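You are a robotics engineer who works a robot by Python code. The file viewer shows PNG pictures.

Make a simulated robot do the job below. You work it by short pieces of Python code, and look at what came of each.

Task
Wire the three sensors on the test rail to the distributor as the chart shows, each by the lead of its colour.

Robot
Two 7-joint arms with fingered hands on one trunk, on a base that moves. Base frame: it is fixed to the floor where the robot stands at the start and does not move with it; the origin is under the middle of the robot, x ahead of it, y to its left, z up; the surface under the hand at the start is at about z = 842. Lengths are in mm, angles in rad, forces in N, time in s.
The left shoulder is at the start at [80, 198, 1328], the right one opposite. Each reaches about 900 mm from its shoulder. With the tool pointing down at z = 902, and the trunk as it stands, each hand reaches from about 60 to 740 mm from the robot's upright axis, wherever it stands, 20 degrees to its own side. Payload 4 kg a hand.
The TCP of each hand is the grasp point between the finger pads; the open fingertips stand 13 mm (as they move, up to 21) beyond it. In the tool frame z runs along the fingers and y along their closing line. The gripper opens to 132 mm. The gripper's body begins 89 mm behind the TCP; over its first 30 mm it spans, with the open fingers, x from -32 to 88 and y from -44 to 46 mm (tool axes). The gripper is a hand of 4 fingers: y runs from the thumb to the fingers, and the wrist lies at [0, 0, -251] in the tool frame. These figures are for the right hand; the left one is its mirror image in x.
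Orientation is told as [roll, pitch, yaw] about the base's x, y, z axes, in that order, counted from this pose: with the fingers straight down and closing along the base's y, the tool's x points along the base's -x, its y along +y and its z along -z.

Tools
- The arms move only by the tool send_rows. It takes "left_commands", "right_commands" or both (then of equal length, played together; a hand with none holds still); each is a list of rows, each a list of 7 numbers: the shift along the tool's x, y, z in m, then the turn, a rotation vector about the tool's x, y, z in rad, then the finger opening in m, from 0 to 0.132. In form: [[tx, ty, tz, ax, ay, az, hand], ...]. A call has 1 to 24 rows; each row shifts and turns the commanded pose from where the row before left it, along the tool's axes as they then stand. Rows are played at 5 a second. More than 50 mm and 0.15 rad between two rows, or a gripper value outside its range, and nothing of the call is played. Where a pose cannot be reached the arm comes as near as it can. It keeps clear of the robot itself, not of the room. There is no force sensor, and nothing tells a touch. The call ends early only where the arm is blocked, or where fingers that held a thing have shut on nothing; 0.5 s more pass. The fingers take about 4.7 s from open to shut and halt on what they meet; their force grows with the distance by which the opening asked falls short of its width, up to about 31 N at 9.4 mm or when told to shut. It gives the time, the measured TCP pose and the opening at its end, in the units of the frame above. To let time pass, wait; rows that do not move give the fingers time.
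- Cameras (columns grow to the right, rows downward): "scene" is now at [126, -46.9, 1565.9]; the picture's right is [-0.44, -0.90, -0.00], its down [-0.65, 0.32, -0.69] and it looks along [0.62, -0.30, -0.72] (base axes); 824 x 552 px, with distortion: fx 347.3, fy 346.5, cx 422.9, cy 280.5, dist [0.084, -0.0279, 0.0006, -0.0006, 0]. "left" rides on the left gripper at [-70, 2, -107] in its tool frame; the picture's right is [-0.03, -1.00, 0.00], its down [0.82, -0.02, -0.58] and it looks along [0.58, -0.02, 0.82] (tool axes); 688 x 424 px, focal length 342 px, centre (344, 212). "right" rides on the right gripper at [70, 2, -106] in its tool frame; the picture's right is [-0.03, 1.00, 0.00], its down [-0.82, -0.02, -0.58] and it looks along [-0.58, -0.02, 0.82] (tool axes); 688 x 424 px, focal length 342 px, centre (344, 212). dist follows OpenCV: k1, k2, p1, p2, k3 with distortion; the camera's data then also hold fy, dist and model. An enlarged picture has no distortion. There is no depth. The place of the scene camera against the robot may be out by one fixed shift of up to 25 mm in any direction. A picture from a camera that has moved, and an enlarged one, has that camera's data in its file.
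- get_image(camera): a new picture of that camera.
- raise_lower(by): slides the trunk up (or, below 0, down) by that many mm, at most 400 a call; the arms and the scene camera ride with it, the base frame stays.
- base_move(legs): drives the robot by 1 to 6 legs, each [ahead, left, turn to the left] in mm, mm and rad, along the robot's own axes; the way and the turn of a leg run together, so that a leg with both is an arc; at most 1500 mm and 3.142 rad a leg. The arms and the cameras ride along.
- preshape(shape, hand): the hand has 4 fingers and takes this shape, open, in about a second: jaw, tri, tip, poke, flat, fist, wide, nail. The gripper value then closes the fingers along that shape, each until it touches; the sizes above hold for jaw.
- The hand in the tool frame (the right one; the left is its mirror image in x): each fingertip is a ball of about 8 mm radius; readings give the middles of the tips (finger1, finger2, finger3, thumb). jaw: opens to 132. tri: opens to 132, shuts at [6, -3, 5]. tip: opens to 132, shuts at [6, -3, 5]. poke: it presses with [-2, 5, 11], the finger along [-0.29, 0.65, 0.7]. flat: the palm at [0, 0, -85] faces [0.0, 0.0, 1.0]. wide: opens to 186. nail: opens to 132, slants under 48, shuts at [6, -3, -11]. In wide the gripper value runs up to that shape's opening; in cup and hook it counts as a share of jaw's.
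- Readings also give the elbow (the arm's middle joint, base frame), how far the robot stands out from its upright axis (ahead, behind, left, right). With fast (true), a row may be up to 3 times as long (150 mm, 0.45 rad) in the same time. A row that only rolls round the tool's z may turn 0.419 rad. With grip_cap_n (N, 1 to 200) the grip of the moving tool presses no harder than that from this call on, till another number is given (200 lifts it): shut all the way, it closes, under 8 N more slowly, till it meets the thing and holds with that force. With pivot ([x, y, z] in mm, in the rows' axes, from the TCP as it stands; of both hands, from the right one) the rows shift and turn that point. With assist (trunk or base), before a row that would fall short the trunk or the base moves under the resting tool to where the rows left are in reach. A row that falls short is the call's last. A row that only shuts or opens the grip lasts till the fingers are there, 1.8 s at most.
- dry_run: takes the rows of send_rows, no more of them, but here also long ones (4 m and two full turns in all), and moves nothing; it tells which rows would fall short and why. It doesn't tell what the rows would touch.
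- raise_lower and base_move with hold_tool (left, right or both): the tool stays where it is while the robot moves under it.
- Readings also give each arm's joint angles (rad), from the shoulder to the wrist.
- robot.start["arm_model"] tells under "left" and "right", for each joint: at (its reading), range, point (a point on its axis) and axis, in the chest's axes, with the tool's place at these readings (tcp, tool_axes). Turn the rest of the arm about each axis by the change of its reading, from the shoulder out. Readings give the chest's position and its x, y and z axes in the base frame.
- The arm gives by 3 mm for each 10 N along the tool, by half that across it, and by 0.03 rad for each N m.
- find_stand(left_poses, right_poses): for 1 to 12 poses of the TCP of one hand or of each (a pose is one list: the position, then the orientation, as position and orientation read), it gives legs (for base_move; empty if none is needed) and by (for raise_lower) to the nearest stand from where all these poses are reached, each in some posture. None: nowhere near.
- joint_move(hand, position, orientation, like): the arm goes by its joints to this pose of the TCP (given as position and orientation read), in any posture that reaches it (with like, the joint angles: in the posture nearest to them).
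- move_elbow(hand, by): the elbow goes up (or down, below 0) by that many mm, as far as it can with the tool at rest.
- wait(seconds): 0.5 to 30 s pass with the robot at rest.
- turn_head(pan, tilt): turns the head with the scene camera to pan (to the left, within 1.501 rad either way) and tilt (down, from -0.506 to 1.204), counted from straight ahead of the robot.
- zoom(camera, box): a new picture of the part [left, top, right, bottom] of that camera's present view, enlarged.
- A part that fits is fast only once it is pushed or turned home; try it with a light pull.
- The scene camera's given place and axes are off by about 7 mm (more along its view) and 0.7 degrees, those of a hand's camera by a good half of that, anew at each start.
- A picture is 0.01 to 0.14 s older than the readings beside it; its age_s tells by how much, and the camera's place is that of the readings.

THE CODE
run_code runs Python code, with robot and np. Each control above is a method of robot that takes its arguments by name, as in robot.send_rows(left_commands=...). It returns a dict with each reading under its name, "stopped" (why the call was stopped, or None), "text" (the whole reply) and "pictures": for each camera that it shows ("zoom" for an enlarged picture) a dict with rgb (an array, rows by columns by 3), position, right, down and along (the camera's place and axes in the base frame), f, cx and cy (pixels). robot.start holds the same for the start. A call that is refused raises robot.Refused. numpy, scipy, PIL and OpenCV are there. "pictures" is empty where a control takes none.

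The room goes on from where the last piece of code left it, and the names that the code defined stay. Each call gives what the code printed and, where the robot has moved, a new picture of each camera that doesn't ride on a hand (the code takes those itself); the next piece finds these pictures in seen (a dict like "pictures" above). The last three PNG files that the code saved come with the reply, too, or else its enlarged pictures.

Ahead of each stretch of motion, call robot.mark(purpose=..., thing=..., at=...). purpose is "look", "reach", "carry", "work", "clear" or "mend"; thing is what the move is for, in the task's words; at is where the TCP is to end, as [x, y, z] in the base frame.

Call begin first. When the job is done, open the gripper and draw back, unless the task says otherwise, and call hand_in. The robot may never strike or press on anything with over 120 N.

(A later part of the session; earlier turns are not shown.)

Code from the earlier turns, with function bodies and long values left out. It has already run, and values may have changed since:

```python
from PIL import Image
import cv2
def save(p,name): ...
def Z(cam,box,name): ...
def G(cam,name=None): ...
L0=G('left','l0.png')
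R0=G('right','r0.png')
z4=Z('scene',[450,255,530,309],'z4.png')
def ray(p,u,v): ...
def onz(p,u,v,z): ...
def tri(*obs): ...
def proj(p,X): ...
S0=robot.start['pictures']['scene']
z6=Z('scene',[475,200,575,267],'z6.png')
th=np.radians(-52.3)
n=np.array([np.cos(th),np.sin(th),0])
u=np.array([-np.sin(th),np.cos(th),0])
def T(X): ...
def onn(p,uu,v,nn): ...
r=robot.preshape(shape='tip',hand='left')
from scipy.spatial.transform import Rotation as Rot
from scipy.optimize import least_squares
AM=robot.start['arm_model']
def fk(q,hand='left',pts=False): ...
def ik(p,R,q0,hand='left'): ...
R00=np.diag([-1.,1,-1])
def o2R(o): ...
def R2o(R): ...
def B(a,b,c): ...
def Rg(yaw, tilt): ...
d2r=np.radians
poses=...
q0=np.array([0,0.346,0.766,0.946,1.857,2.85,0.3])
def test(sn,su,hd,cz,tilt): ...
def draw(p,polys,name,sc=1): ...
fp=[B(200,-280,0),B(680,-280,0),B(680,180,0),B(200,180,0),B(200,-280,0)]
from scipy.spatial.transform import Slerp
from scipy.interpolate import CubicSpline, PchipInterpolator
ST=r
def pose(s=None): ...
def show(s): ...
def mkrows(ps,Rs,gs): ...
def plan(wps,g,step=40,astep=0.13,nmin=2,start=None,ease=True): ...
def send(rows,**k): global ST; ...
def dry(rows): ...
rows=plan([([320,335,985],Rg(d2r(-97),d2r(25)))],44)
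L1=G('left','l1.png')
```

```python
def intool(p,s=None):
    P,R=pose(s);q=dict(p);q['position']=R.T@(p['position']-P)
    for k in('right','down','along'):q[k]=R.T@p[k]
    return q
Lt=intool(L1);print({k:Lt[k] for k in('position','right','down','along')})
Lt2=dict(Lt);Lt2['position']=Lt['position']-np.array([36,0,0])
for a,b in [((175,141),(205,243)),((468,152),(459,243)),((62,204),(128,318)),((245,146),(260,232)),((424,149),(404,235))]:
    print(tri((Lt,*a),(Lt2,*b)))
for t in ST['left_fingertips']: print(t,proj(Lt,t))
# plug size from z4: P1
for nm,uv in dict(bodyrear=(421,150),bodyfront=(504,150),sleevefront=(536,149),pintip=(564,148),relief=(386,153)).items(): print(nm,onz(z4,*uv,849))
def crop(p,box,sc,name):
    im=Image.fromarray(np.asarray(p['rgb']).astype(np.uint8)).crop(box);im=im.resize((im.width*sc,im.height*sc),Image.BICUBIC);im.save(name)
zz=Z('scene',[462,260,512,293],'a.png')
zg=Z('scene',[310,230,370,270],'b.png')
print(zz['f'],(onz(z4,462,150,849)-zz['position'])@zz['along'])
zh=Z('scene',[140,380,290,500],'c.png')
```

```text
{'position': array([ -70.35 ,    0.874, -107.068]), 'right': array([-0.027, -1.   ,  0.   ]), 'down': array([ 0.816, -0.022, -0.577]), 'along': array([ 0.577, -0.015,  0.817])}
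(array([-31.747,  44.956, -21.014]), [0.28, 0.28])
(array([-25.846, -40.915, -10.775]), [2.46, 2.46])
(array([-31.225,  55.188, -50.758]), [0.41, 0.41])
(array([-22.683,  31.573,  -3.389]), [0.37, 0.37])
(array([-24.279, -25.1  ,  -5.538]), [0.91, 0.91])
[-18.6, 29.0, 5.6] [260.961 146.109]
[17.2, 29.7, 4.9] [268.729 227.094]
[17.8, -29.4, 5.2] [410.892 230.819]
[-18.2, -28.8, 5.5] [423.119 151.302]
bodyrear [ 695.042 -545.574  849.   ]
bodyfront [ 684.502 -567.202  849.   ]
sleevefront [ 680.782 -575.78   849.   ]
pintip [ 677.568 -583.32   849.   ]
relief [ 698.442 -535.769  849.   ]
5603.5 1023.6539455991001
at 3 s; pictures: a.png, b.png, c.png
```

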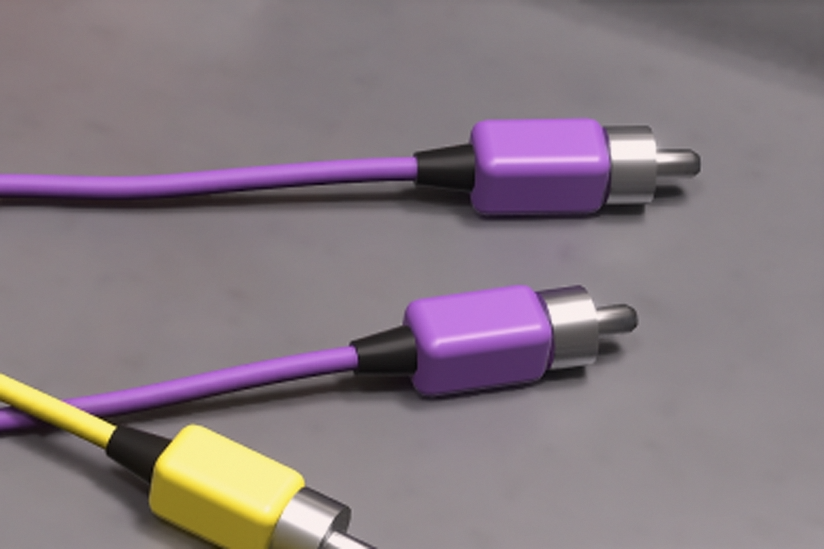

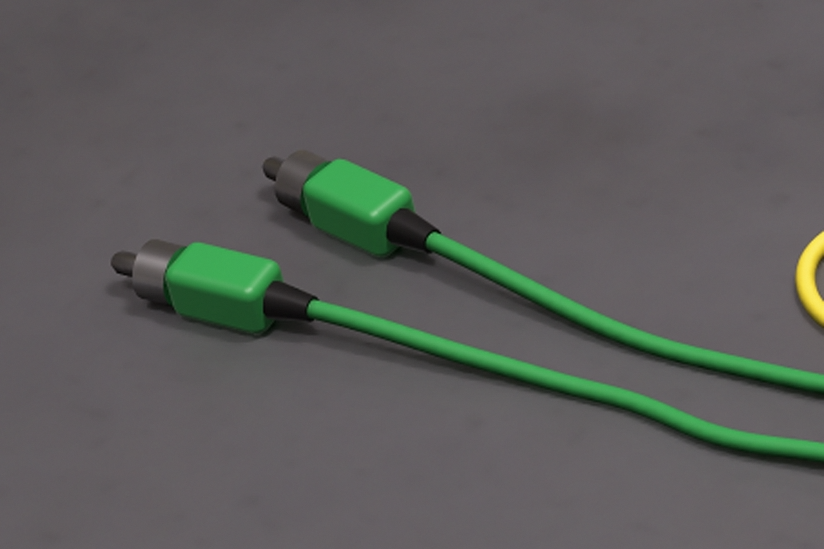

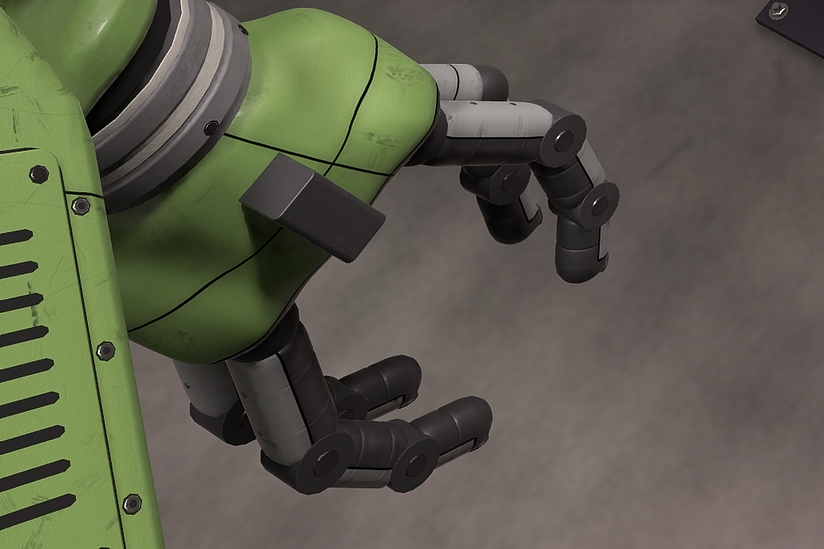

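```python
poses={'Y1':(762,246,856,-97),'Y1up':(765,270,970,-97),'Y2':(720,240,856,-97),'Y2up':(720,240,930,-97),'P1':(853,222,856,-61),'P2':(805,215,856,-53),'G1':(747,673,856,87),'G2':(711,684,856,95),'G2up':(711,664,930,95),'photo':(917,559,910,0),'gate':(917,457,910,0),'prox':(917,355,910,0),'2':(917,190,910,0),'5':(917,47,910,0)}
test(440,-50,0,1328,0)
test(420,-50,0,1350,0)
print(T(onz(zg,360,205,849)),T(onz(zg,264,166,849)),T(onz(zg,432,240,849)))
print(T(onz(zg,223,286,849)),T(onz(zg,112,261,849)),T(onz(zg,312,308,849)))
pose()
```

```text
stand 440 -50 0 1328 0
Y1 [ 0.38 -0.72  0.95  1.66  2.22  2.42 -1.43] 0.0 elbow [ 482.  134. 1047.]
Y1up [ 0.46 -1.03  1.65  1.38  2.01  2.68 -1.71] 0.0 elbow [ 503.  141. 1126.]
Y2 [ 0.42 -0.84  0.89  1.82  2.23  2.4  -1.46] 0.0 elbow [ 445.  116. 1050.]
Y2up [ 0.42 -1.08  1.32  1.73  2.08  2.6  -1.61] 0.0 elbow [ 451.  119. 1095.]
P1 [ 0.22 -0.38  0.84  1.46  2.17  2.48 -0.68] 0.0 elbow [ 561.  158. 1038.]
P2 [ 0.23 -0.53  0.82  1.65  2.15  2.51 -0.58] 0.0 elbow [ 515.  148. 1032.]
G1 [1.16 0.72 0.19 0.71 2.48 1.99 1.28] 0.0 elbow [ 624.  392. 1128.]
G2 [1.22 0.7  0.2  0.73 2.48 2.   1.34] 0.0 elbow [ 607.  395. 1124.]
G2up [1.21 0.58 0.37 0.95 2.21 2.43 1.09] 0.0 elbow [ 605.  382. 1119.]
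photo [ 0.8   0.67  0.36  0.73  2.37  2.19 -0.  ] 0.0 elbow [ 703.  339. 1140.]
gate [ 0.66  0.3   0.61  1.    2.18  2.46 -0.04] 0.0 elbow [ 680.  274. 1093.]
prox [ 0.48  0.06  0.75  1.18  2.05  2.64 -0.  ] 0.0 elbow [ 656.  220. 1071.]
2 [ 0.1  -0.13  0.81  1.36  1.91  2.8   0.23] 0.0 elbow [ 630.  160. 1055.]
5 [-0.25 -0.04  0.7   1.39  1.85  2.85  0.53] 0.0 elbow [ 639.  118. 1050.]
stand 420 -50 0 1350 0
Y1 [ 0.35 -0.62  0.86  1.6   2.27  2.34 -1.35] 0.0 elbow [ 477.  141. 1059.]
Y1up [ 0.43 -0.89  1.54  1.34  2.06  2.62 -1.63] 0.0 elbow [ 497.  148. 1132.]
Y2 [ 0.39 -0.74  0.82  1.76  2.28  2.33 -1.37] 0.0 elbow [ 439.  124. 1061.]
Y2up [ 0.39 -0.95  1.22  1.68  2.11  2.56 -1.55] 0.0 elbow [ 446.  127. 1100.]
P1 [ 0.2  -0.28  0.74  1.4   2.25  2.37 -0.59] 0.0 elbow [ 557.  161. 1054.]
P2 [ 0.21 -0.43  0.73  1.59  2.22  2.41 -0.49] 0.0 elbow [ 510.  151. 1048.]
G1 [1.13 0.82 0.09 0.6  2.56 1.83 1.39] 0.0 elbow [ 617.  400. 1162.]
G2 [1.19 0.78 0.12 0.63 2.55 1.86 1.45] 0.0 elbow [ 599.  402. 1155.]
G2up [1.18 0.61 0.32 0.89 2.3  2.29 1.21] 0.0 elbow [ 595.  382. 1142.]
photo [0.77 0.78 0.24 0.64 2.46 2.03 0.12] 0.0 elbow [ 697.  344. 1173.]
gate [0.63 0.39 0.5  0.94 2.29 2.32 0.08] 0.0 elbow [ 672.  277. 1117.]
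prox [0.46 0.15 0.62 1.15 2.16 2.49 0.13] 0.0 elbow [ 649.  223. 1089.]
2 [ 0.1  -0.01  0.65  1.35  2.04  2.65  0.37] 0.0 elbow [ 625.  161. 1070.]
5 [-0.24  0.06  0.57  1.37  2.03  2.66  0.7 ] 0.0 elbow [ 632.  116. 1068.]
[747.278 689.163 849.   ] [748.794 717.505 849.   ] [744.502 667.046 849.   ]
[710.385 700.152 849.   ] [706.133 728.1   849.   ] [713.22  677.564 849.   ]
at 3 s; pictures: none, as the robot has not moved
```

```python
def ok(rows):
    t=robot.dry_run(left_commands=rows[:24])['text']
    if 'fall short' in t and 'would fall short: row' in t: print('DRY:',t);return False
    return True
def go(wps,g,purpose,thing,**k):
    rows=plan(wps,g,**k)
    assert ok(rows)
    robot.mark(purpose=purpose,thing=thing,at=[float(x) for x in wps[-1][0]])
    print(len(rows),'rows');return send(rows)
rows=plan([([325,325,970],Rg(d2r(-97),0))],44);dry(rows)
assert ok(rows)
robot.mark(purpose='reach',thing='yellow lead plug',at=[325,325,970])
ST=robot.preshape(shape='jaw',hand='left')
go([([325,325,970],Rg(d2r(-97),0))],44,'reach','yellow lead plug')
print(ST['robot x, y, heading'],ST['stands out'])
```

```text
8 left hand would fall short: row 2, 4, 5, 6, 7, 8 (row 2: joint 3, 6 at its end (1 is at the shoulder); short by 27.0 mm and 0.105 rad; the last pose is in reach with the trunk moved by 50.0 mm; with assist the robot looks for a place from which the rows are in reach)
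left fingertips at the last pose, as now bent (base frame): [[299.0, 346.0, 966.0], [294.0, 310.0, 965.0], [352.0, 303.0, 966.0], [356.0, 339.0, 966.0]]
DRY: left hand would fall short: row 2, 4, 5, 6, 7, 8 (row 2: joint 3, 6 at its end (1 is at the shoulder); short by 27.0 mm and 0.105 rad; the last pose is in reach with the trunk moved by 50.0 mm; with assist the robot looks for a place from which the rows are in reach)
left fingertips at the last pose, as now bent (base frame): [[299.0, 346.0, 966.0], [294.0, 310.0, 965.0], [352.0, 303.0, 966.0], [356.0, 339.0, 966.0]]
Traceback (most recent call last):
  File "code11", line 11, in <module>
    assert ok(rows)
           ~~^^^^^^
AssertionError
at 3 s; pictures: scene
```

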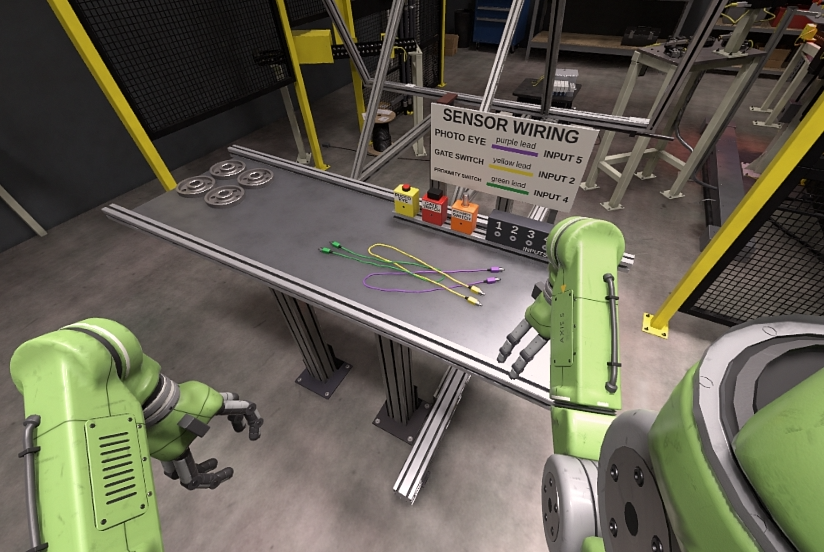

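```python
p0,R0_=pose();print(p0)
for zt in (945,930,915):
    rows=plan([([325,325,zt],Rg(d2r(-97),0))],44);dry(rows)
rows=plan([([410,200,945],Rg(d2r(-128),0)),([325,325,930],Rg(d2r(-97),0))],44);dry(rows)
q=np.array(ST['left_joint angles']);c=np.array(ST['chest position'])
print(fk(q)[0]+c, R2o(fk(q)[1]))
print(ik(np.array([325,325,970])-c,Rg(d2r(-97),0),q))
```

```text
[433.5 145.3 983.9]
8 left hand would fall short: row 3, 4, 5, 6, 7, 8 (row 3: the arm would meet the robot's body; short by 6.0 mm and 0.017 rad; the last pose is in reach with the trunk moved by 50.0 mm; with assist the robot looks for a place from which the rows are in reach)
left fingertips at the last pose, as now bent (base frame): [[299.0, 346.0, 941.0], [295.0, 310.0, 941.0], [352.0, 303.0, 941.0], [356.0, 339.0, 941.0]]
8 left hand would fall short: row 3, 4, 5, 6, 7, 8 (row 3: the arm would meet the robot's body; short by 6.0 mm and 0.017 rad; the last pose is in reach with the trunk moved by 50.0 mm; with assist the robot looks for a place from which the rows are in reach)
left fingertips at the last pose, as now bent (base frame): [[299.0, 346.0, 926.0], [294.0, 310.0, 926.0], [352.0, 303.0, 926.0], [356.0, 339.0, 926.0]]
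8 left hand would fall short: row 3, 4, 5, 6, 7, 8 (row 3: the arm would meet the robot's body; short by 6.0 mm and 0.017 rad; another posture of the arm reaches the last pose; with assist the robot looks for a place from which the rows are in reach)
left fingertips at the last pose, as now bent (base frame): [[299.0, 346.0, 911.0], [295.0, 310.0, 910.0], [352.0, 303.0, 911.0], [356.0, 339.0, 911.0]]
8 left hand would fall short: row 5, 6, 7, 8 (row 5: the arm would meet the robot's body; short by 21.0 mm and 0.07 rad; the last pose is in reach with the trunk moved by 50.0 mm; with assist the robot looks for a place from which the rows are in reach)
left fingertips at the last pose, as now bent (base frame): [[299.0, 346.0, 926.0], [294.0, 310.0, 926.0], [352.0, 303.0, 926.0], [356.0, 339.0, 926.0]]
[433.058 145.24  984.799] [-0.088  0.209  0.67 ]
(array([ 0.478, -0.949,  1.553,  1.446,  1.878,  2.824, -1.862]), np.float64(0.0019161563350300777))
at 3 s; pictures: scene
```

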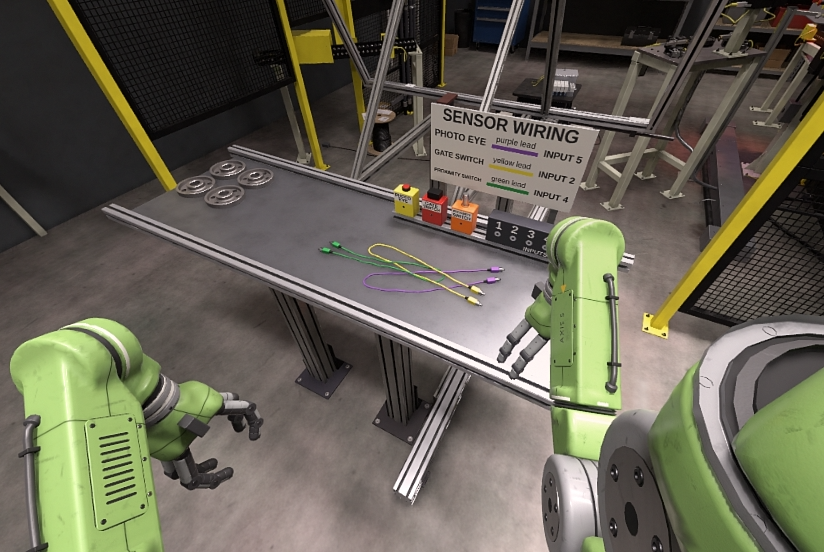

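```python
def drypath(wps,g=44):
    p0,R0_=pose();ps=[p0]+[np.array(w[0],float) for w in wps];Rs=[R0_]+[w[1] for w in wps]
    t=robot.dry_run(left_commands=mkrows(ps,Rs,[g]*len(ps)))['text'];return t.split('\n')[0][:210]
for zt in (930,890,856,820):
    xs=[440,420,400,380,360,340,320,300,280,260]
    print(zt,drypath([([x,295,zt],Rg(d2r(-97),0)) for x in xs]))
for zt in (930,910,880):
    xs=[400,440,477,500,520,540,560]
    print('photo',zt,drypath([([450,295,zt],Rg(d2r(-97),0))]+[([x,609,zt],Rg(0,0)) for x in xs]))
```

```text
930 left hand would fall short: row 5, 6, 7, 8, 9, 10 (row 5: the arm would meet the robot's body; short by 19.0 mm and 0.0 rad; the last pose is in reach with the trunk moved by 50.0 mm; with assist the robot look
890 left hand would fall short: row 6 (row 6: the arm would meet the robot's body; short by 9.0 mm and 0.0 rad; another posture of the arm reaches the last pose; with assist the robot looks for a place from which t
856 left hand would fall short: row 7 (row 7: the arm would meet the robot's body; short by 19.0 mm and 0.0 rad; another posture of the arm reaches the last pose; with assist the robot looks for a place from which 
820 left hand would fall short: row 8 (row 8: the arm would meet the robot's body; short by 9.0 mm and 0.0 rad; another posture of the arm reaches the last pose; with assist the robot looks for a place from which t
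photo 930 every row is in reach
photo 910 left hand would fall short: row 8 (row 8: the arm is stretched; short by 4.0 mm and 0.0 rad; the last pose is in reach with the trunk moved by -50.0 mm; with assist the robot looks for a place from which the ro
photo 880 left hand would fall short: row 8 (row 8: the arm is stretched; short by 16.0 mm and 0.0 rad; the last pose is in reach with the trunk moved by -50.0 mm; with assist the robot looks for a place from which the r
at 3 s; pictures: scene
```

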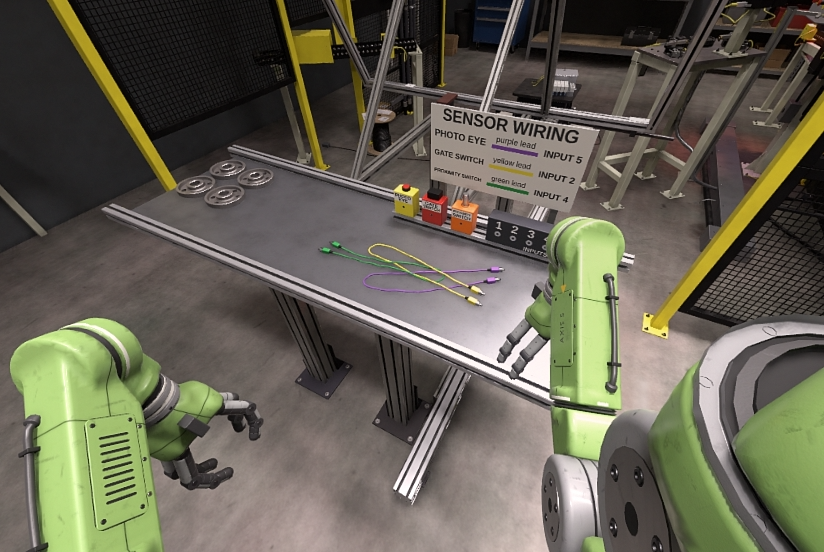

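```python
wp=[([378,335,932],Rg(d2r(-97),0))]
rows=plan(wp,44);dry(rows)
assert ok(rows)
robot.mark(purpose='reach',thing='yellow lead plug',at=[378,335,932])
ST=robot.preshape(shape='jaw',hand='left')
go(wp,44,'reach','yellow lead plug')
print(ST['left_position'],ST['robot x, y, heading'],ST['stands out'])
assert np.linalg.norm(pose()[0]-wp[0][0])<30
# leg 1: turn on a short arc to (n=70,u=-50); leg 2: straight
x0,y0,h0=ST['robot x, y, heading'];a=th-h0
D=Rot.from_euler('z',-h0).as_matrix()[:2,:2]@(B(70,-52,0)[:2]-[x0,y0])
V=np.array([[np.sin(a),-(1-np.cos(a))],[1-np.cos(a),np.sin(a)]])/a
l=np.linalg.solve(V,D);print(D,l)
robot.mark(purpose='reach',thing='yellow lead plug',at=[float(v) for v in B(778,285,932)])
ST=robot.base_move(legs=[[float(l[0]),float(l[1]),float(a)]])
x0,y0,h0=ST['robot x, y, heading'];print(ST['stopped'],T([x0,y0,0]),np.degrees(h0-th))
assert not ST['stopped']
if 'scene' in ST['pictures']: S1=ST['pictures']['scene'];save(S1,'a.png')
D=Rot.from_euler('z',-h0).as_matrix()[:2,:2]@(B(400,-52,0)[:2]-[x0,y0])
assert abs(D[1])<15
ST=robot.base_move(legs=[[float(D[0]),float(D[1]),0.]])
x0,y0,h0=ST['robot x, y, heading'];print(ST['stopped'],T([x0,y0,0]),np.degrees(h0-th))
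ST=robot.turn_head(pan=0.6,tilt=0.9);show(ST)
L1=G('left','l1.png')
```

```text
8 every row is in reach
left fingertips at the last pose, as now bent (base frame): [[352.0, 356.0, 928.0], [347.0, 320.0, 928.0], [405.0, 313.0, 928.0], [409.0, 349.0, 928.0]]
8 rows
t 7.0 stopped None T [-32.6 503.5 933. ] o [-0.002, -0.006, 1.453] w 45.2
 tips [[-17.4, 29.9, 4.9], [16.9, 29.8, 4.5], [17.9, -30.4, 4.5], [-18.4, -29.9, 4.8]] q [0.429, -0.702, 1.44, 1.234, 2.089, 2.581, -1.597] elbow [-100.  219. 1099.] chest [2.1, -0.2, 1327.5]
[378.5, 333.7, 933.0] [0.1, -2.3, 0.002] [449.0, 275.0, 429.0, 474.0]
[  1.393 -84.888] [ 40.123 -78.246]
None [ 67.794 -50.627   0.   ] -0.06834247495724771
None [397.267 -46.56    0.   ] 0.16084064309508178
t 14.2 stopped None T [774.4 284.4 933.3] o [-0.002, -0.006, 0.544] w 45.2
 tips [[-17.4, 29.9, 4.9], [16.9, 29.8, 4.5], [17.9, -30.4, 4.5], [-18.4, -29.9, 4.8]] q [0.431, -0.702, 1.438, 1.232, 2.089, 2.581, -1.599] elbow [ 508.  160. 1098.] chest [204.5, -346.9, 1326.4]
at 14 s; pictures: scene, l1.png
```

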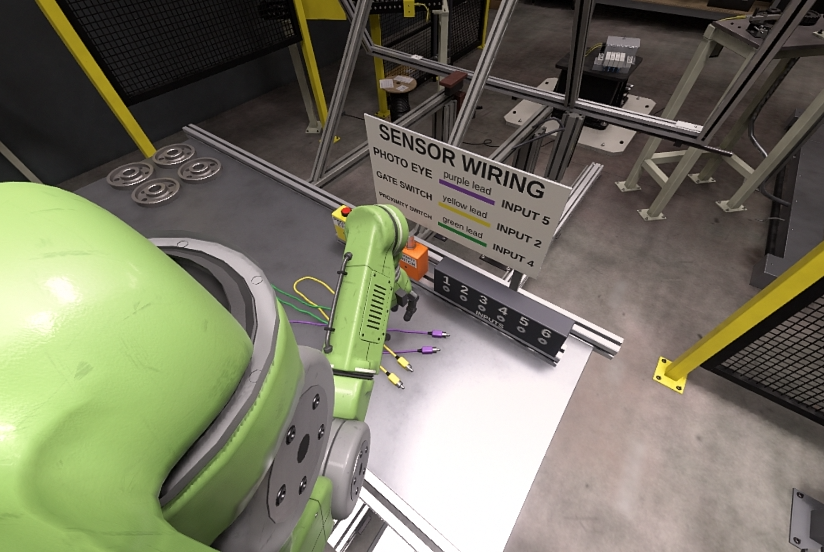

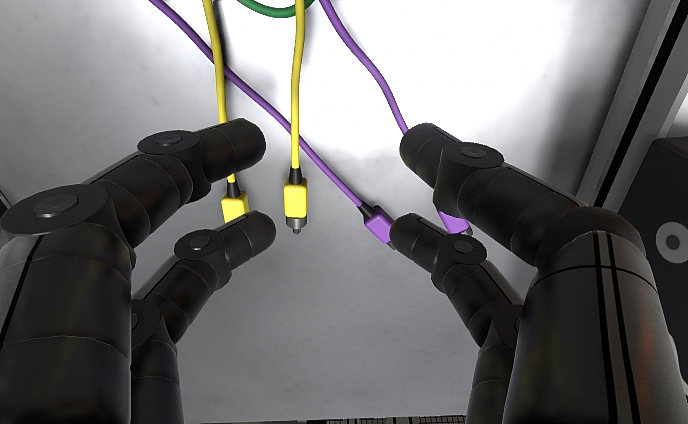

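```python
PIC={}
def HZ(key,box=None,name=None):
    r=robot.zoom(camera='left',box=box) if box else robot.get_image(camera='left')
    p=dict(r['pictures']['zoom' if box else 'left'])
    s=r if 'left_position' in r else ST
    p['P'],p['R']=pose(s);p['tips']=np.array(s['left_fingertips']);PIC[key]=p
    if name: save(p,name)
    return p
a=HZ('a0');print({k:intool(a)[k] for k in('position','right','down','along')})
HZ('a1',[210,150,410,273],'a.png')
HZ('a2',[568,170,688,300],'b.png')
sd=Z('scene',[420,260,580,367],'c.png')
sp_=Z('scene',[365,320,470,390],'d.png')
print(T(onz(a,296,199,852)),T(onz(a,296,232,849)),T(onz(a,296,170,849)))
```

```text
{'position': array([ -70.931,    0.276, -104.977]), 'right': array([-0.026, -1.   ,  0.002]), 'down': array([ 0.815, -0.022, -0.58 ]), 'along': array([ 0.579, -0.014,  0.815])}
[740.311 236.711 852.   ] [734.979 207.387 849.   ] [743.26  256.106 849.   ]
at 14 s; pictures: b.png, c.png, d.png
```

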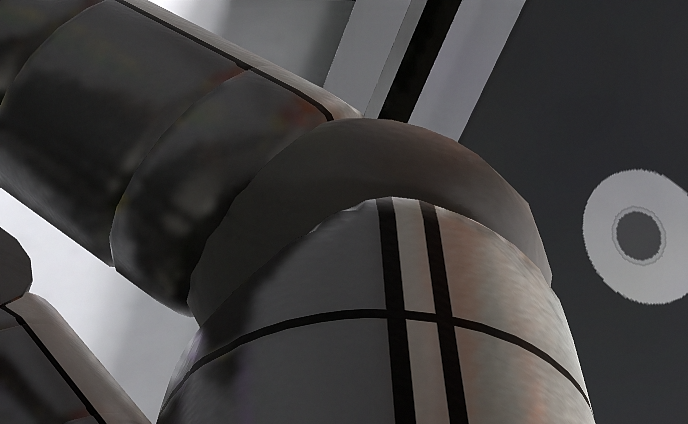

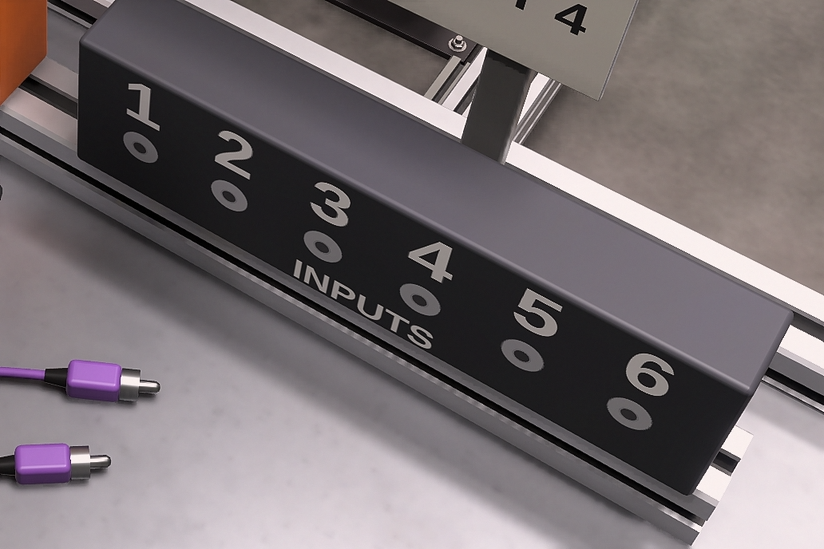

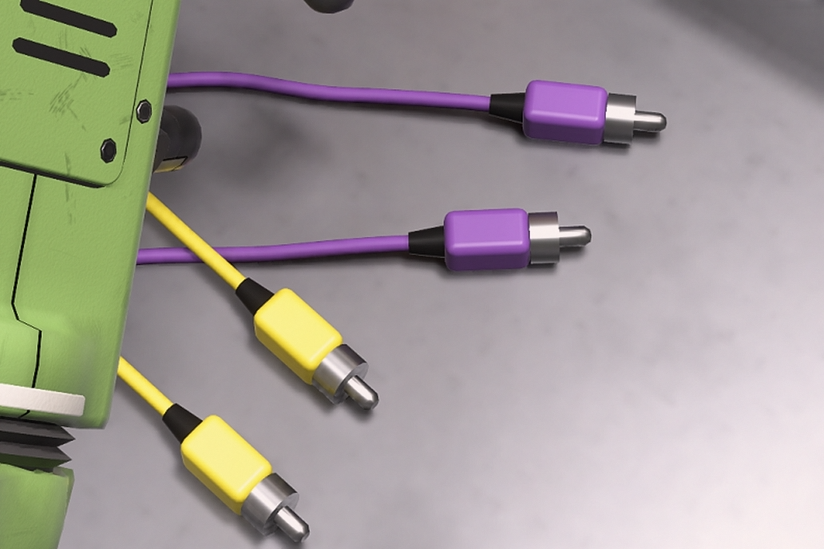

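View /workdir/runs/start0/a.png

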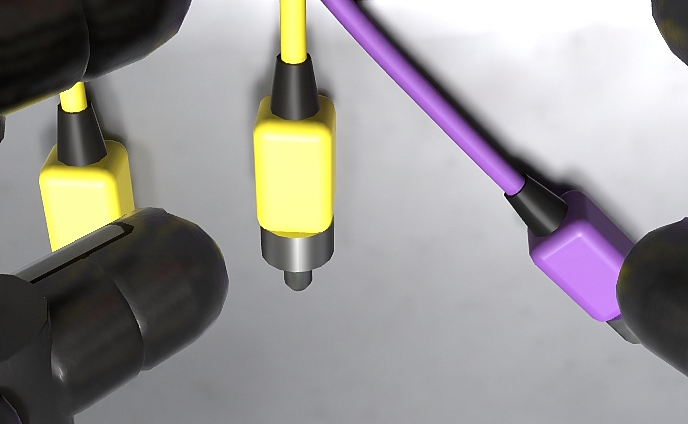

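```python
r=robot.get_image(camera='left');print(r.keys());print(r['text'])
for i in range(2):
    r=robot.get_image(camera='left');p=r['pictures']['left'];print(p['position'],p['along'],p['right'],r.get('left_position'))
print(PIC['a0']['position'],PIC['a0']['P'],PIC['a1']['position'])
HZ('t0',[200,100,470,266],'a.png')
print(PIC['t0']['f'],PIC['t0']['cx'],PIC['t0']['cy'])
```

```text
dict_keys(['stopped', 'text', 'taken', 'pictures'])
taken
[ 758.5 -402.  1038.7] [-0.484 -0.31  -0.818] [ 0.54  -0.842  0.   ] None
[ 758.5 -402.  1038.7] [-0.484 -0.31  -0.818] [ 0.54  -0.842  0.   ] None
[ 758.5 -402.  1038.7] [ 698.6 -438.8  933.3] [ 758.5 -402.  1038.7]
872.2 366.9 285.9
at 14 s; pictures: a.png
```

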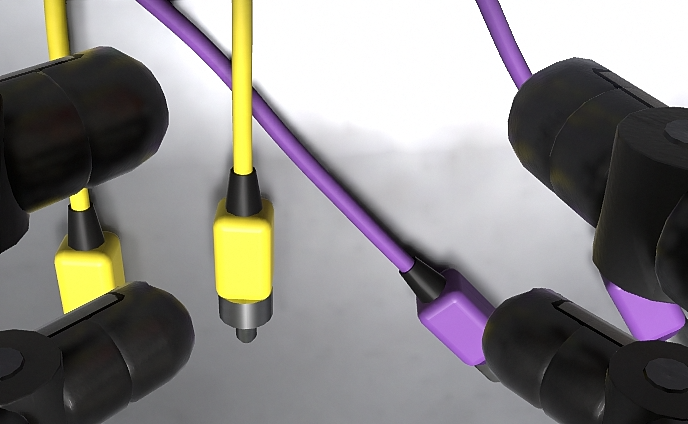

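```python
from scipy.ndimage import map_coordinates, gaussian_filter
def edgepts(p,c,r,angs,w=0.25):
    g=gaussian_filter(np.asarray(p['rgb']).astype(float).max(2),0.8);out=[]
    for a in np.radians(angs):
        t=np.linspace(r*(1-w),r*(1+w),120);x=c[0]+t*np.cos(a);y=c[1]+t*np.sin(a)
        v=map_coordinates(g,[y,x],order=1);d=np.gradient(gaussian_filter(v,2));i=np.argmax(d);out.append((x[i],y[i]))
    return np.array(out)
def cone(p,pts):
    D=np.array([[(x-p['cx'])/p['f'],(y-p['cy'])/p['f'],1] for x,y in pts]);D/=np.linalg.norm(D,axis=1)[:,None]
    a=np.linalg.lstsq(D,np.ones(len(D)),rcond=None)[0];ca=1/np.linalg.norm(a);a*=ca
    return a,np.arccos(ca),np.std(np.arccos(D@a))*p['f']
t0=PIC['t0'];im=np.ascontiguousarray(t0['rgb']).astype(np.uint8).copy()
Cn=np.array([-70.3,1.2,-106.5]);An=np.array([[-0.0262,-0.9996,0.001],[0.8155,-0.022,-0.5783],[0.578,-0.0144,0.8159]]);U_,_,V_=np.linalg.svd(An);An=U_@V_
for c,r_,an,tp in [((110,108),59,range(-50,70,5),(-17.8,30.2,5)),((568,120),59,range(120,235,5),(-17.8,-30.2,5)),((144,334),50,range(-60,50,5),(17.8,30.2,5)),((533,341),50,range(135,245,5),(17.8,-30.2,5))]:
    pts=edgepts(t0,c,r_,list(an));a,al,sd_=cone(t0,pts);d=An.T@a
    print(a,np.degrees(al),sd_,'dist r8',8/np.sin(al),'nominal',np.linalg.norm(np.array(tp)-Cn),d)
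    for x,y in pts: cv2.circle(im,(int(round(x)),int(round(y))),1,(255,0,0),-1)
    PIC.setdefault('cones',[]).append((a,al,np.array(tp)))
A=np.zeros((3,3));b=np.zeros(3)
for a,al,tp in PIC['cones']:
    d=An.T@a;M=np.eye(3)-np.outer(d,d);A+=M;b+=M@tp
C=np.linalg.solve(A,b);print(C,[(np.linalg.norm(np.cross(tp-C,An.T@a)).round(2),(np.linalg.norm(tp-C)*np.sin(al)).round(2)) for a,al,tp in PIC['cones']])
Image.fromarray(im).save('a.png')
crop(L0,(0,90,200,290),4,'b.png');crop(L0,(480,90,680,290),4,'c.png')
```

```text
[-0.281 -0.187  0.941] 3.716323787825074 0.4120907646734506 dist r8 123.42514219201897 nominal 126.6076616954914 [0.399 0.272 0.876]
[ 0.223 -0.179  0.958] 3.8571735409071466 0.3829571812275971 dist r8 118.9245534921617 nominal 127.17885044298835 [ 0.403 -0.232  0.885]
[-0.248  0.055  0.967] 3.1410370317216323 0.2621599243939054 dist r8 146.00143420504054 nominal 145.03399601472753 [0.611 0.233 0.757]
[0.193 0.071 0.979] 3.7668172671241695 2.0915513363997094 dist r8 121.77298794599905 nominal 145.53288288218576 [ 0.619 -0.209  0.757]
[-65.506  -2.101 -98.512] [(np.float64(0.55), np.float64(7.68)), (np.float64(1.02), np.float64(7.9)), (np.float64(0.52), np.float64(7.49)), (np.float64(1.0), np.float64(8.92))]
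at 14 s; pictures: a.png, b.png, c.png
```

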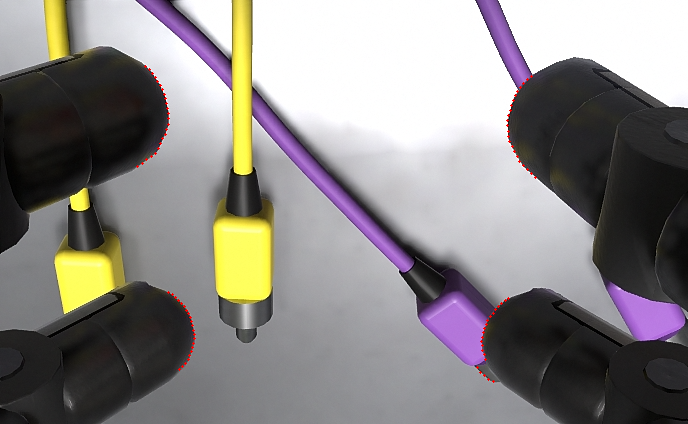

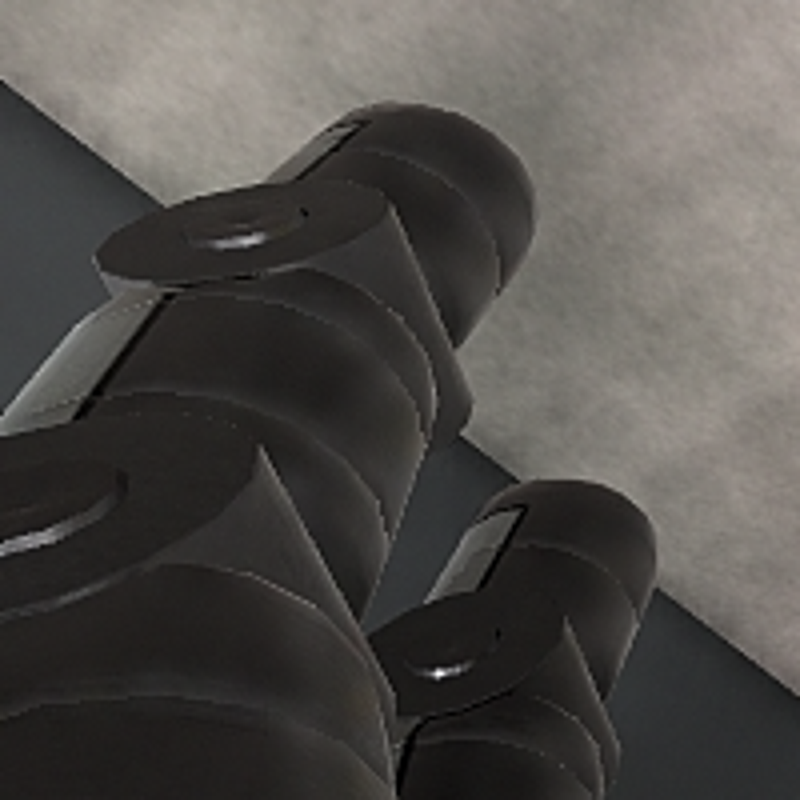

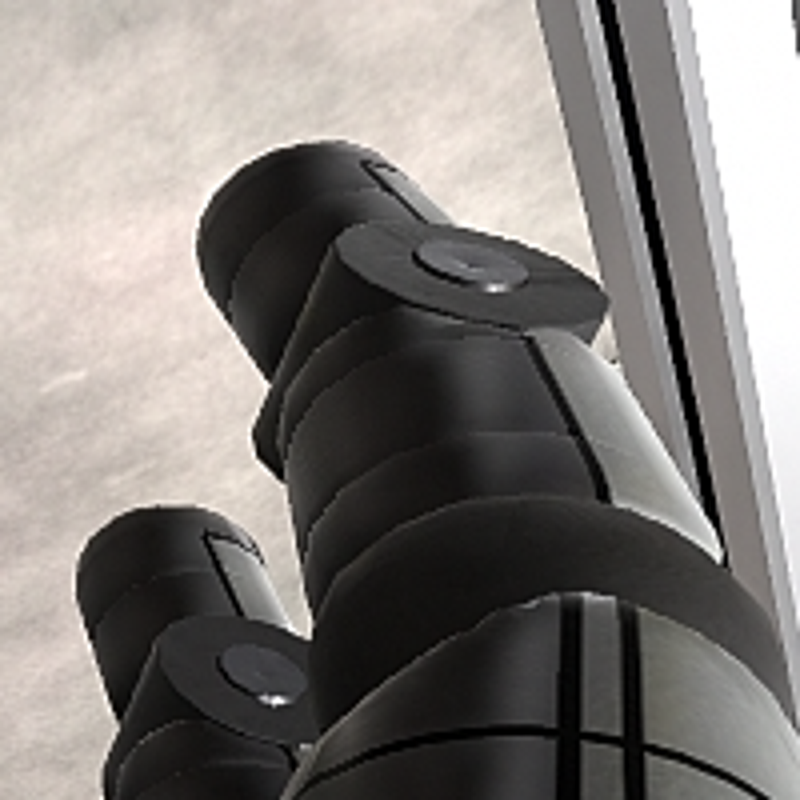

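```python
SIL=[]
def dirs(p,pts):
    D=np.array([[(x-p['cx'])/p['f'],(y-p['cy'])/p['f'],1] for x,y in pts]);return D/np.linalg.norm(D,axis=1)[:,None]
for c,r_,an,tp in [((110,108),59,range(-50,70,5),(-17.8,30.1,4.9)),((568,120),59,range(120,225,5),(-17.8,-30.1,4.9)),((144,334),50,range(-60,50,5),(17.8,30.1,4.9)),((533,341),50,range(165,245,5),(17.8,-30.1,4.9))]:
    SIL.append((dirs(t0,edgepts(t0,c,r_,list(an))+.5),np.array(tp)))
for c,r_,an,tp in [((106,141),27,range(-100,30,6),(-17.8,73.9,5.2)),((557,151),27,range(150,280,6),(-17.8,-73.9,5.2)),((141,231),22,range(-100,30,6),(17.8,73.9,5.2)),((522,238),22,range(160,280,6),(17.8,-73.9,5.2))]:
    SIL.append((dirs(L0,edgepts(L0,c,r_,list(an))+.5),np.array(tp)))
def silres(C,A,r):
    return np.concatenate([np.linalg.norm(np.cross(D@A,tp-C),axis=1)-r for D,tp in SIL])
def f(x):
    A=An@Rot.from_rotvec(x[3:6]).as_matrix().T
    return np.r_[silres(Cn+x[:3],A,x[6])/1.0,x[3:6]/0.007,(x[6]-8)/0.3]
s=least_squares(f,np.r_[np.zeros(6),8]);print(s.x,np.std(s.fun[:-4]))
CC=Cn+s.x[:3];CA=An@Rot.from_rotvec(s.x[3:6]).as_matrix().T;print(CC,CA)
def toolpose(p):
    # tool pose from the picture's camera data, averaged with the readings
    W=np.array([p['right'],p['down'],p['along']]);U_,_,V_=np.linalg.svd(W);W=U_@V_
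    R=W.T@An;P=p['position']-R@Cn
    return P,R
def cal(p,P=None,R=None):
    if P is None: P,R=toolpose(p)
    q=dict(p);q['position']=P+R@CC;W=CA@R.T;q['right'],q['down'],q['along']=W;q['cx']=p['cx']-.5;q['cy']=p['cy']-.5;return q
a1=cal(PIC['a1']);a0=cal(PIC['a0'])
print(T(toolpose(a0)[0]),T(toolpose(PIC['a0'])[0]),R2o(toolpose(PIC['a0'])[1]))
print('Y1 top',T(onz(a1,294,176,855)),'pin',T(onz(a1,298,278,848.5)),'relief',T(onz(a1,293,62,848.5)))
print('Y2 relief',T(onz(a1,75,110,848.5)),'cross',T(onz(a0,296,134,845)))
for nm,o in dict(pin=[(a1,298,278),(sp_,368,399)],relief=[(a1,293,62),(sp_,242,285)],P2relief=[(a1,517,187),(sp_,409,243)]).items():
    X,e=tri(*o);print(nm,T(X),e)
for nm,o in dict(pin=[(z4,355,398),(sp_,368,399)],relief=[(z4,193,323),(sp_,242,285)],P2relief=[(z4,346,270),(sp_,409,243)],i1=[(z6,192,276),(sd,141,147)],i3=[(z6,447,351),(sd,322,246)]).items():
    X,e=tri(*o);print('scene',nm,T(X),e)
X,e=tri((cal(PIC['a2']),639,236),(sd,141,147));print(T(X),e)
```

```text
[ 5.86  -3.71   7.702  0.001 -0.008  0.004  8.1  ] 0.2695189585657795
[-64.44   -2.51  -98.798] [[-0.022 -1.    -0.001]
 [ 0.82  -0.018 -0.572]
 [ 0.571 -0.013  0.821]]
[778.28  279.444 923.609] [775.273 284.773 931.899] [-0.001 -0.004  0.544]
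Y1 top [745.414 237.862 855.   ] pin [740.66  210.261 848.5  ] relief [747.804 256.974 848.5  ]
Y2 relief [707.663 251.159 848.5  ] cross [751.447 276.286 845.   ]
pin [746.551 204.857 847.397] [7.51, 7.51]
relief [753.843 253.41  849.9  ] [7.11, 7.11]
P2relief [791.346 221.988 846.192] [7.45, 7.45]
scene pin [750.573 199.619 856.034] [0.49, 0.49]
scene relief [758.733 248.957 853.974] [0.57, 0.57]
scene P2relief [795.329 217.726 855.075] [0.68, 0.68]
scene i1 [933.325 232.449 921.85 ] [0.46, 0.46]
scene i3 [931.183 140.113 923.315] [0.15, 0.15]
[933.847 233.032 910.736] [5.84, 5.84]
at 14 s; pictures: none, as the robot has not moved
```

```python
def hd(a): return np.array([np.cos(th+d2r(a)),np.sin(th+d2r(a)),0])
def RT(a,t=0): return Rg(th+d2r(a),d2r(t))
pg=B(745.3,237.5,888)-19*hd(-98.7)
go([(pg,RT(-98.7))],24,'reach','yellow lead plug',step=25)
HZ('b0',None,'a.png');HZ('b1',[240,100,440,260],'b.png')
print(T(toolpose(PIC['b0'])[0]),T(pg),R2o(toolpose(PIC['b0'])[1]),R2o(RT(-98.7)))
```

```text
3 rows
time: 15.4
left_position: [666.9, -435.3, 891.3]
left_orientation: [-0.006, -0.007, 0.512]
left_width: 18.3
left_shape: jaw
left_fingertips: [[-18.2, 0.6, -2.3], [18.1, 4.6, -1.0], [18.8, -4.3, -1.0], [-17.8, -8.6, -0.8]]
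left_joint angles: [0.394, -0.77, 1.262, 1.417, 2.203, 2.44, -1.482]
left_elbow: [403.1, -284.9, 1075.8]
right_position: [114.6, -867.7, 986.7]
right_orientation: [0.002, 0.001, -0.909]
right_width: 132.0
right_shape: jaw
right_fingertips: [[18.0, 73.7, 5.5], [-17.7, 74.4, 5.3], [-17.9, -73.7, 6.1], [18.0, -73.7, 4.6]]
right_joint angles: [0.613, -0.684, 1.625, 1.119, 1.845, 2.862, -0.339]
right_elbow: [99.1, -581.8, 1129.1]
left joints allow a turn about the tool's z of: [0.0, -4.712]
trunk travel left (down, up): [-737.0, 103.0]
robot x, y, heading: [206.2, -342.9, -0.91]
stands out: [416.0, 275.0, 406.0, 474.0]
chest position: [204.5, -346.8, 1326.5]
chest axes: [[0.6142, -0.7891, -0.0011], [0.7891, 0.6142, 0.0001], [0.0006, -0.001, 1.0]]
head pan, tilt: [0.6, 0.901]
stopped in row 3 (right hand): the arm was blocked; the commanded pose is now the measured one
t 15.4 stopped stopped in row 3 (right hand): the arm was blocked; the commanded pose is now the measured one T [752.2 261.5 891.3] o [-0.006, -0.007, 0.512] w 18.3
 tips [[-18.2, 0.6, -2.3], [18.1, 4.6, -1.0], [18.8, -4.3, -1.0], [-17.8, -8.6, -0.8]] q [0.394, -0.77, 1.262, 1.417, 2.203, 2.44, -1.482] elbow [ 472.  145. 1076.] chest [204.5, -346.8, 1326.5]
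[751.449 259.988 891.533] [748.174 256.281 888.   ] [-0.007 -0.007  0.51 ] [0.    0.    0.506]
at 15 s; pictures: scene, a.png, b.png
```

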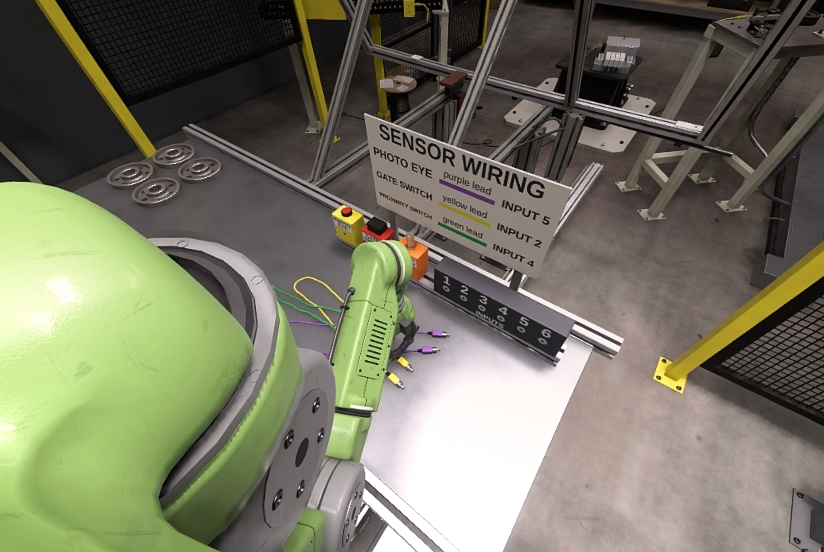

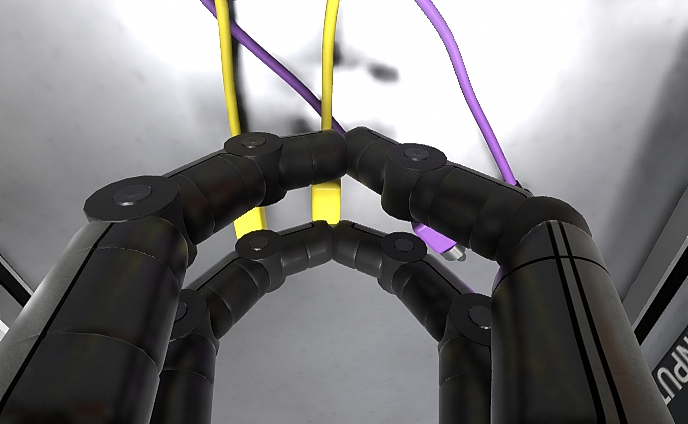

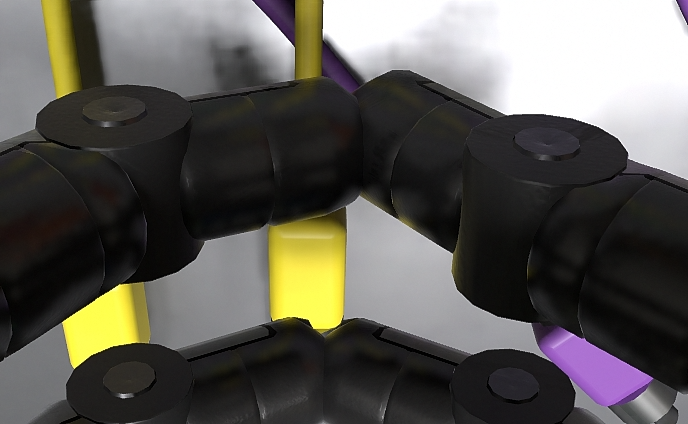

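```python
ST=robot.wait(seconds=0.5);print(ST['text'])
HZ('b0',None,'a.png')
z=Z('scene',[340,290,460,400],'b.png')
z=Z('scene',[250,380,450,550],'c.png')
```

```text
time: 15.9
left_position: [666.7, -435.2, 891.1]
left_orientation: [-0.006, -0.005, 0.512]
left_width: 26.9
left_shape: jaw
left_fingertips: [[-18.3, 20.5, 4.7], [17.5, 21.7, 5.1], [17.5, -20.8, 4.5], [-17.4, -21.3, 4.9]]
left_joint angles: [0.394, -0.77, 1.262, 1.417, 2.203, 2.44, -1.482]
left_elbow: [403.1, -284.9, 1075.8]
right_position: [114.5, -867.7, 986.7]
right_orientation: [0.002, 0.001, -0.909]
right_width: 132.0
right_shape: jaw
right_fingertips: [[18.0, 73.7, 5.5], [-17.7, 74.4, 5.3], [-17.9, -73.7, 6.1], [18.0, -73.7, 4.6]]
right_joint angles: [0.613, -0.684, 1.625, 1.119, 1.845, 2.862, -0.337]
right_elbow: [99.6, -580.3, 1128.2]
trunk travel left (down, up): [-737.0, 103.0]
robot x, y, heading: [206.2, -342.9, -0.91]
stands out: [420.0, 275.0, 406.0, 474.0]
chest position: [204.4, -346.8, 1326.4]
chest axes: [[0.6142, -0.7891, -0.001], [0.7891, 0.6142, 0.0001], [0.0005, -0.0009, 1.0]]
head pan, tilt: [0.6, 0.901]
at 16 s; pictures: scene, a.png, b.png, c.png
```

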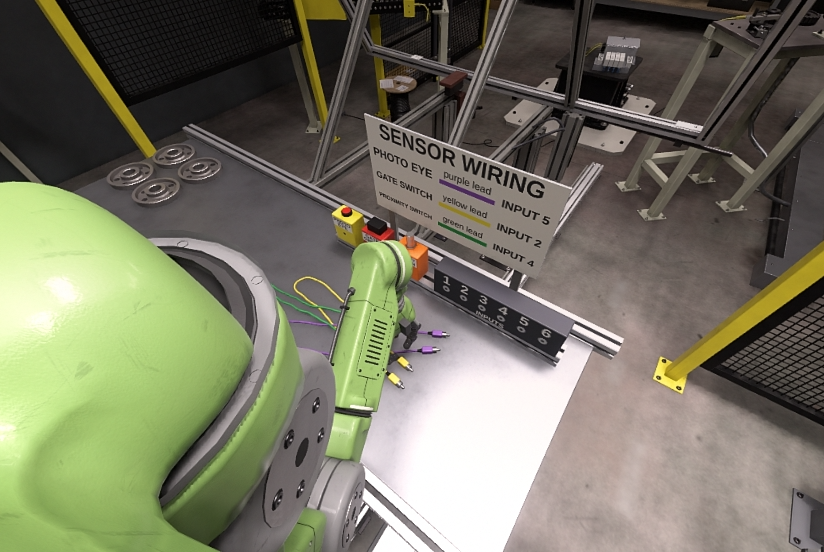

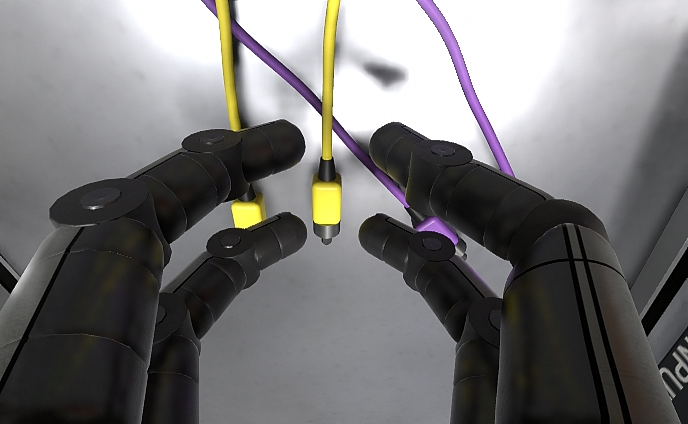

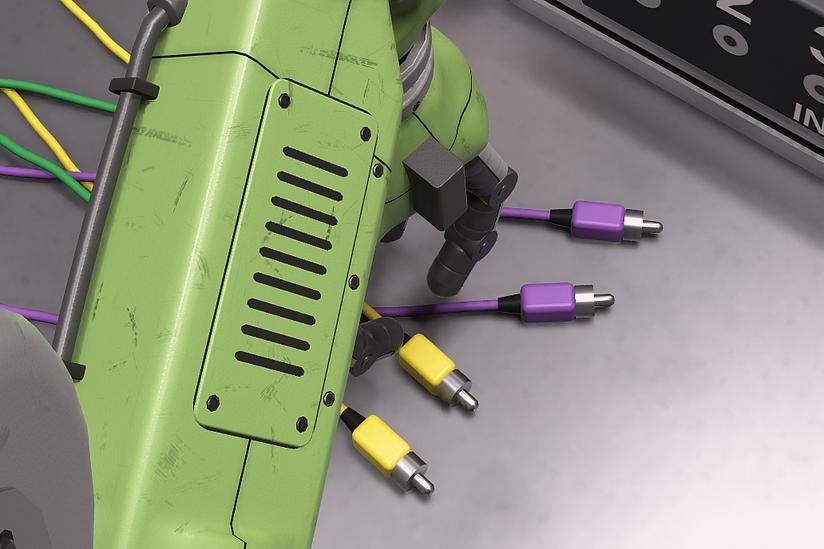

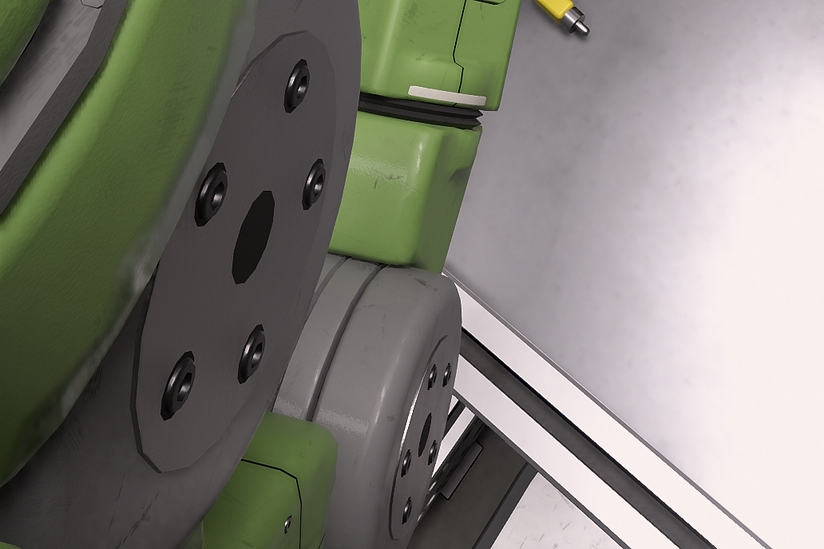

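```python
robot.mark(purpose='reach',thing='yellow lead plug',at=[float(v) for v in pose()[0]])
ST=robot.raise_lower(by=60,hold_tool='both');show(ST);print(ST['right_joint angles'],T(ST['right_position']))
HZ('b0',None,'a.png');HZ('b1',[240,140,420,260],'b.png')
print(T(toolpose(PIC['b0'])[0]),R2o(toolpose(PIC['b0'])[1]))
ss=Z('scene',[325,195,445,285],'c.png')
```

```text
t 16.6 stopped the arm was blocked; the commanded pose is now the measured one T [752.  261.3 891.1] o [-0.006, -0.005, 0.512] w 25.9
 tips [[-17.8, 19.6, 5.9], [17.5, 21.7, 5.1], [17.5, -20.8, 4.5], [-17.4, -21.3, 4.9]] q [0.394, -0.77, 1.262, 1.417, 2.203, 2.44, -1.482] elbow [ 472.  145. 1076.] chest [204.3, -346.7, 1326.4]
[0.613, -0.686, 1.623, 1.122, 1.847, 2.862, -0.337] [ 756.205 -440.002  986.2  ]
[751.148 259.93  891.249] [-0.007 -0.007  0.51 ]
at 17 s; pictures: scene, a.png, b.png, c.png
```

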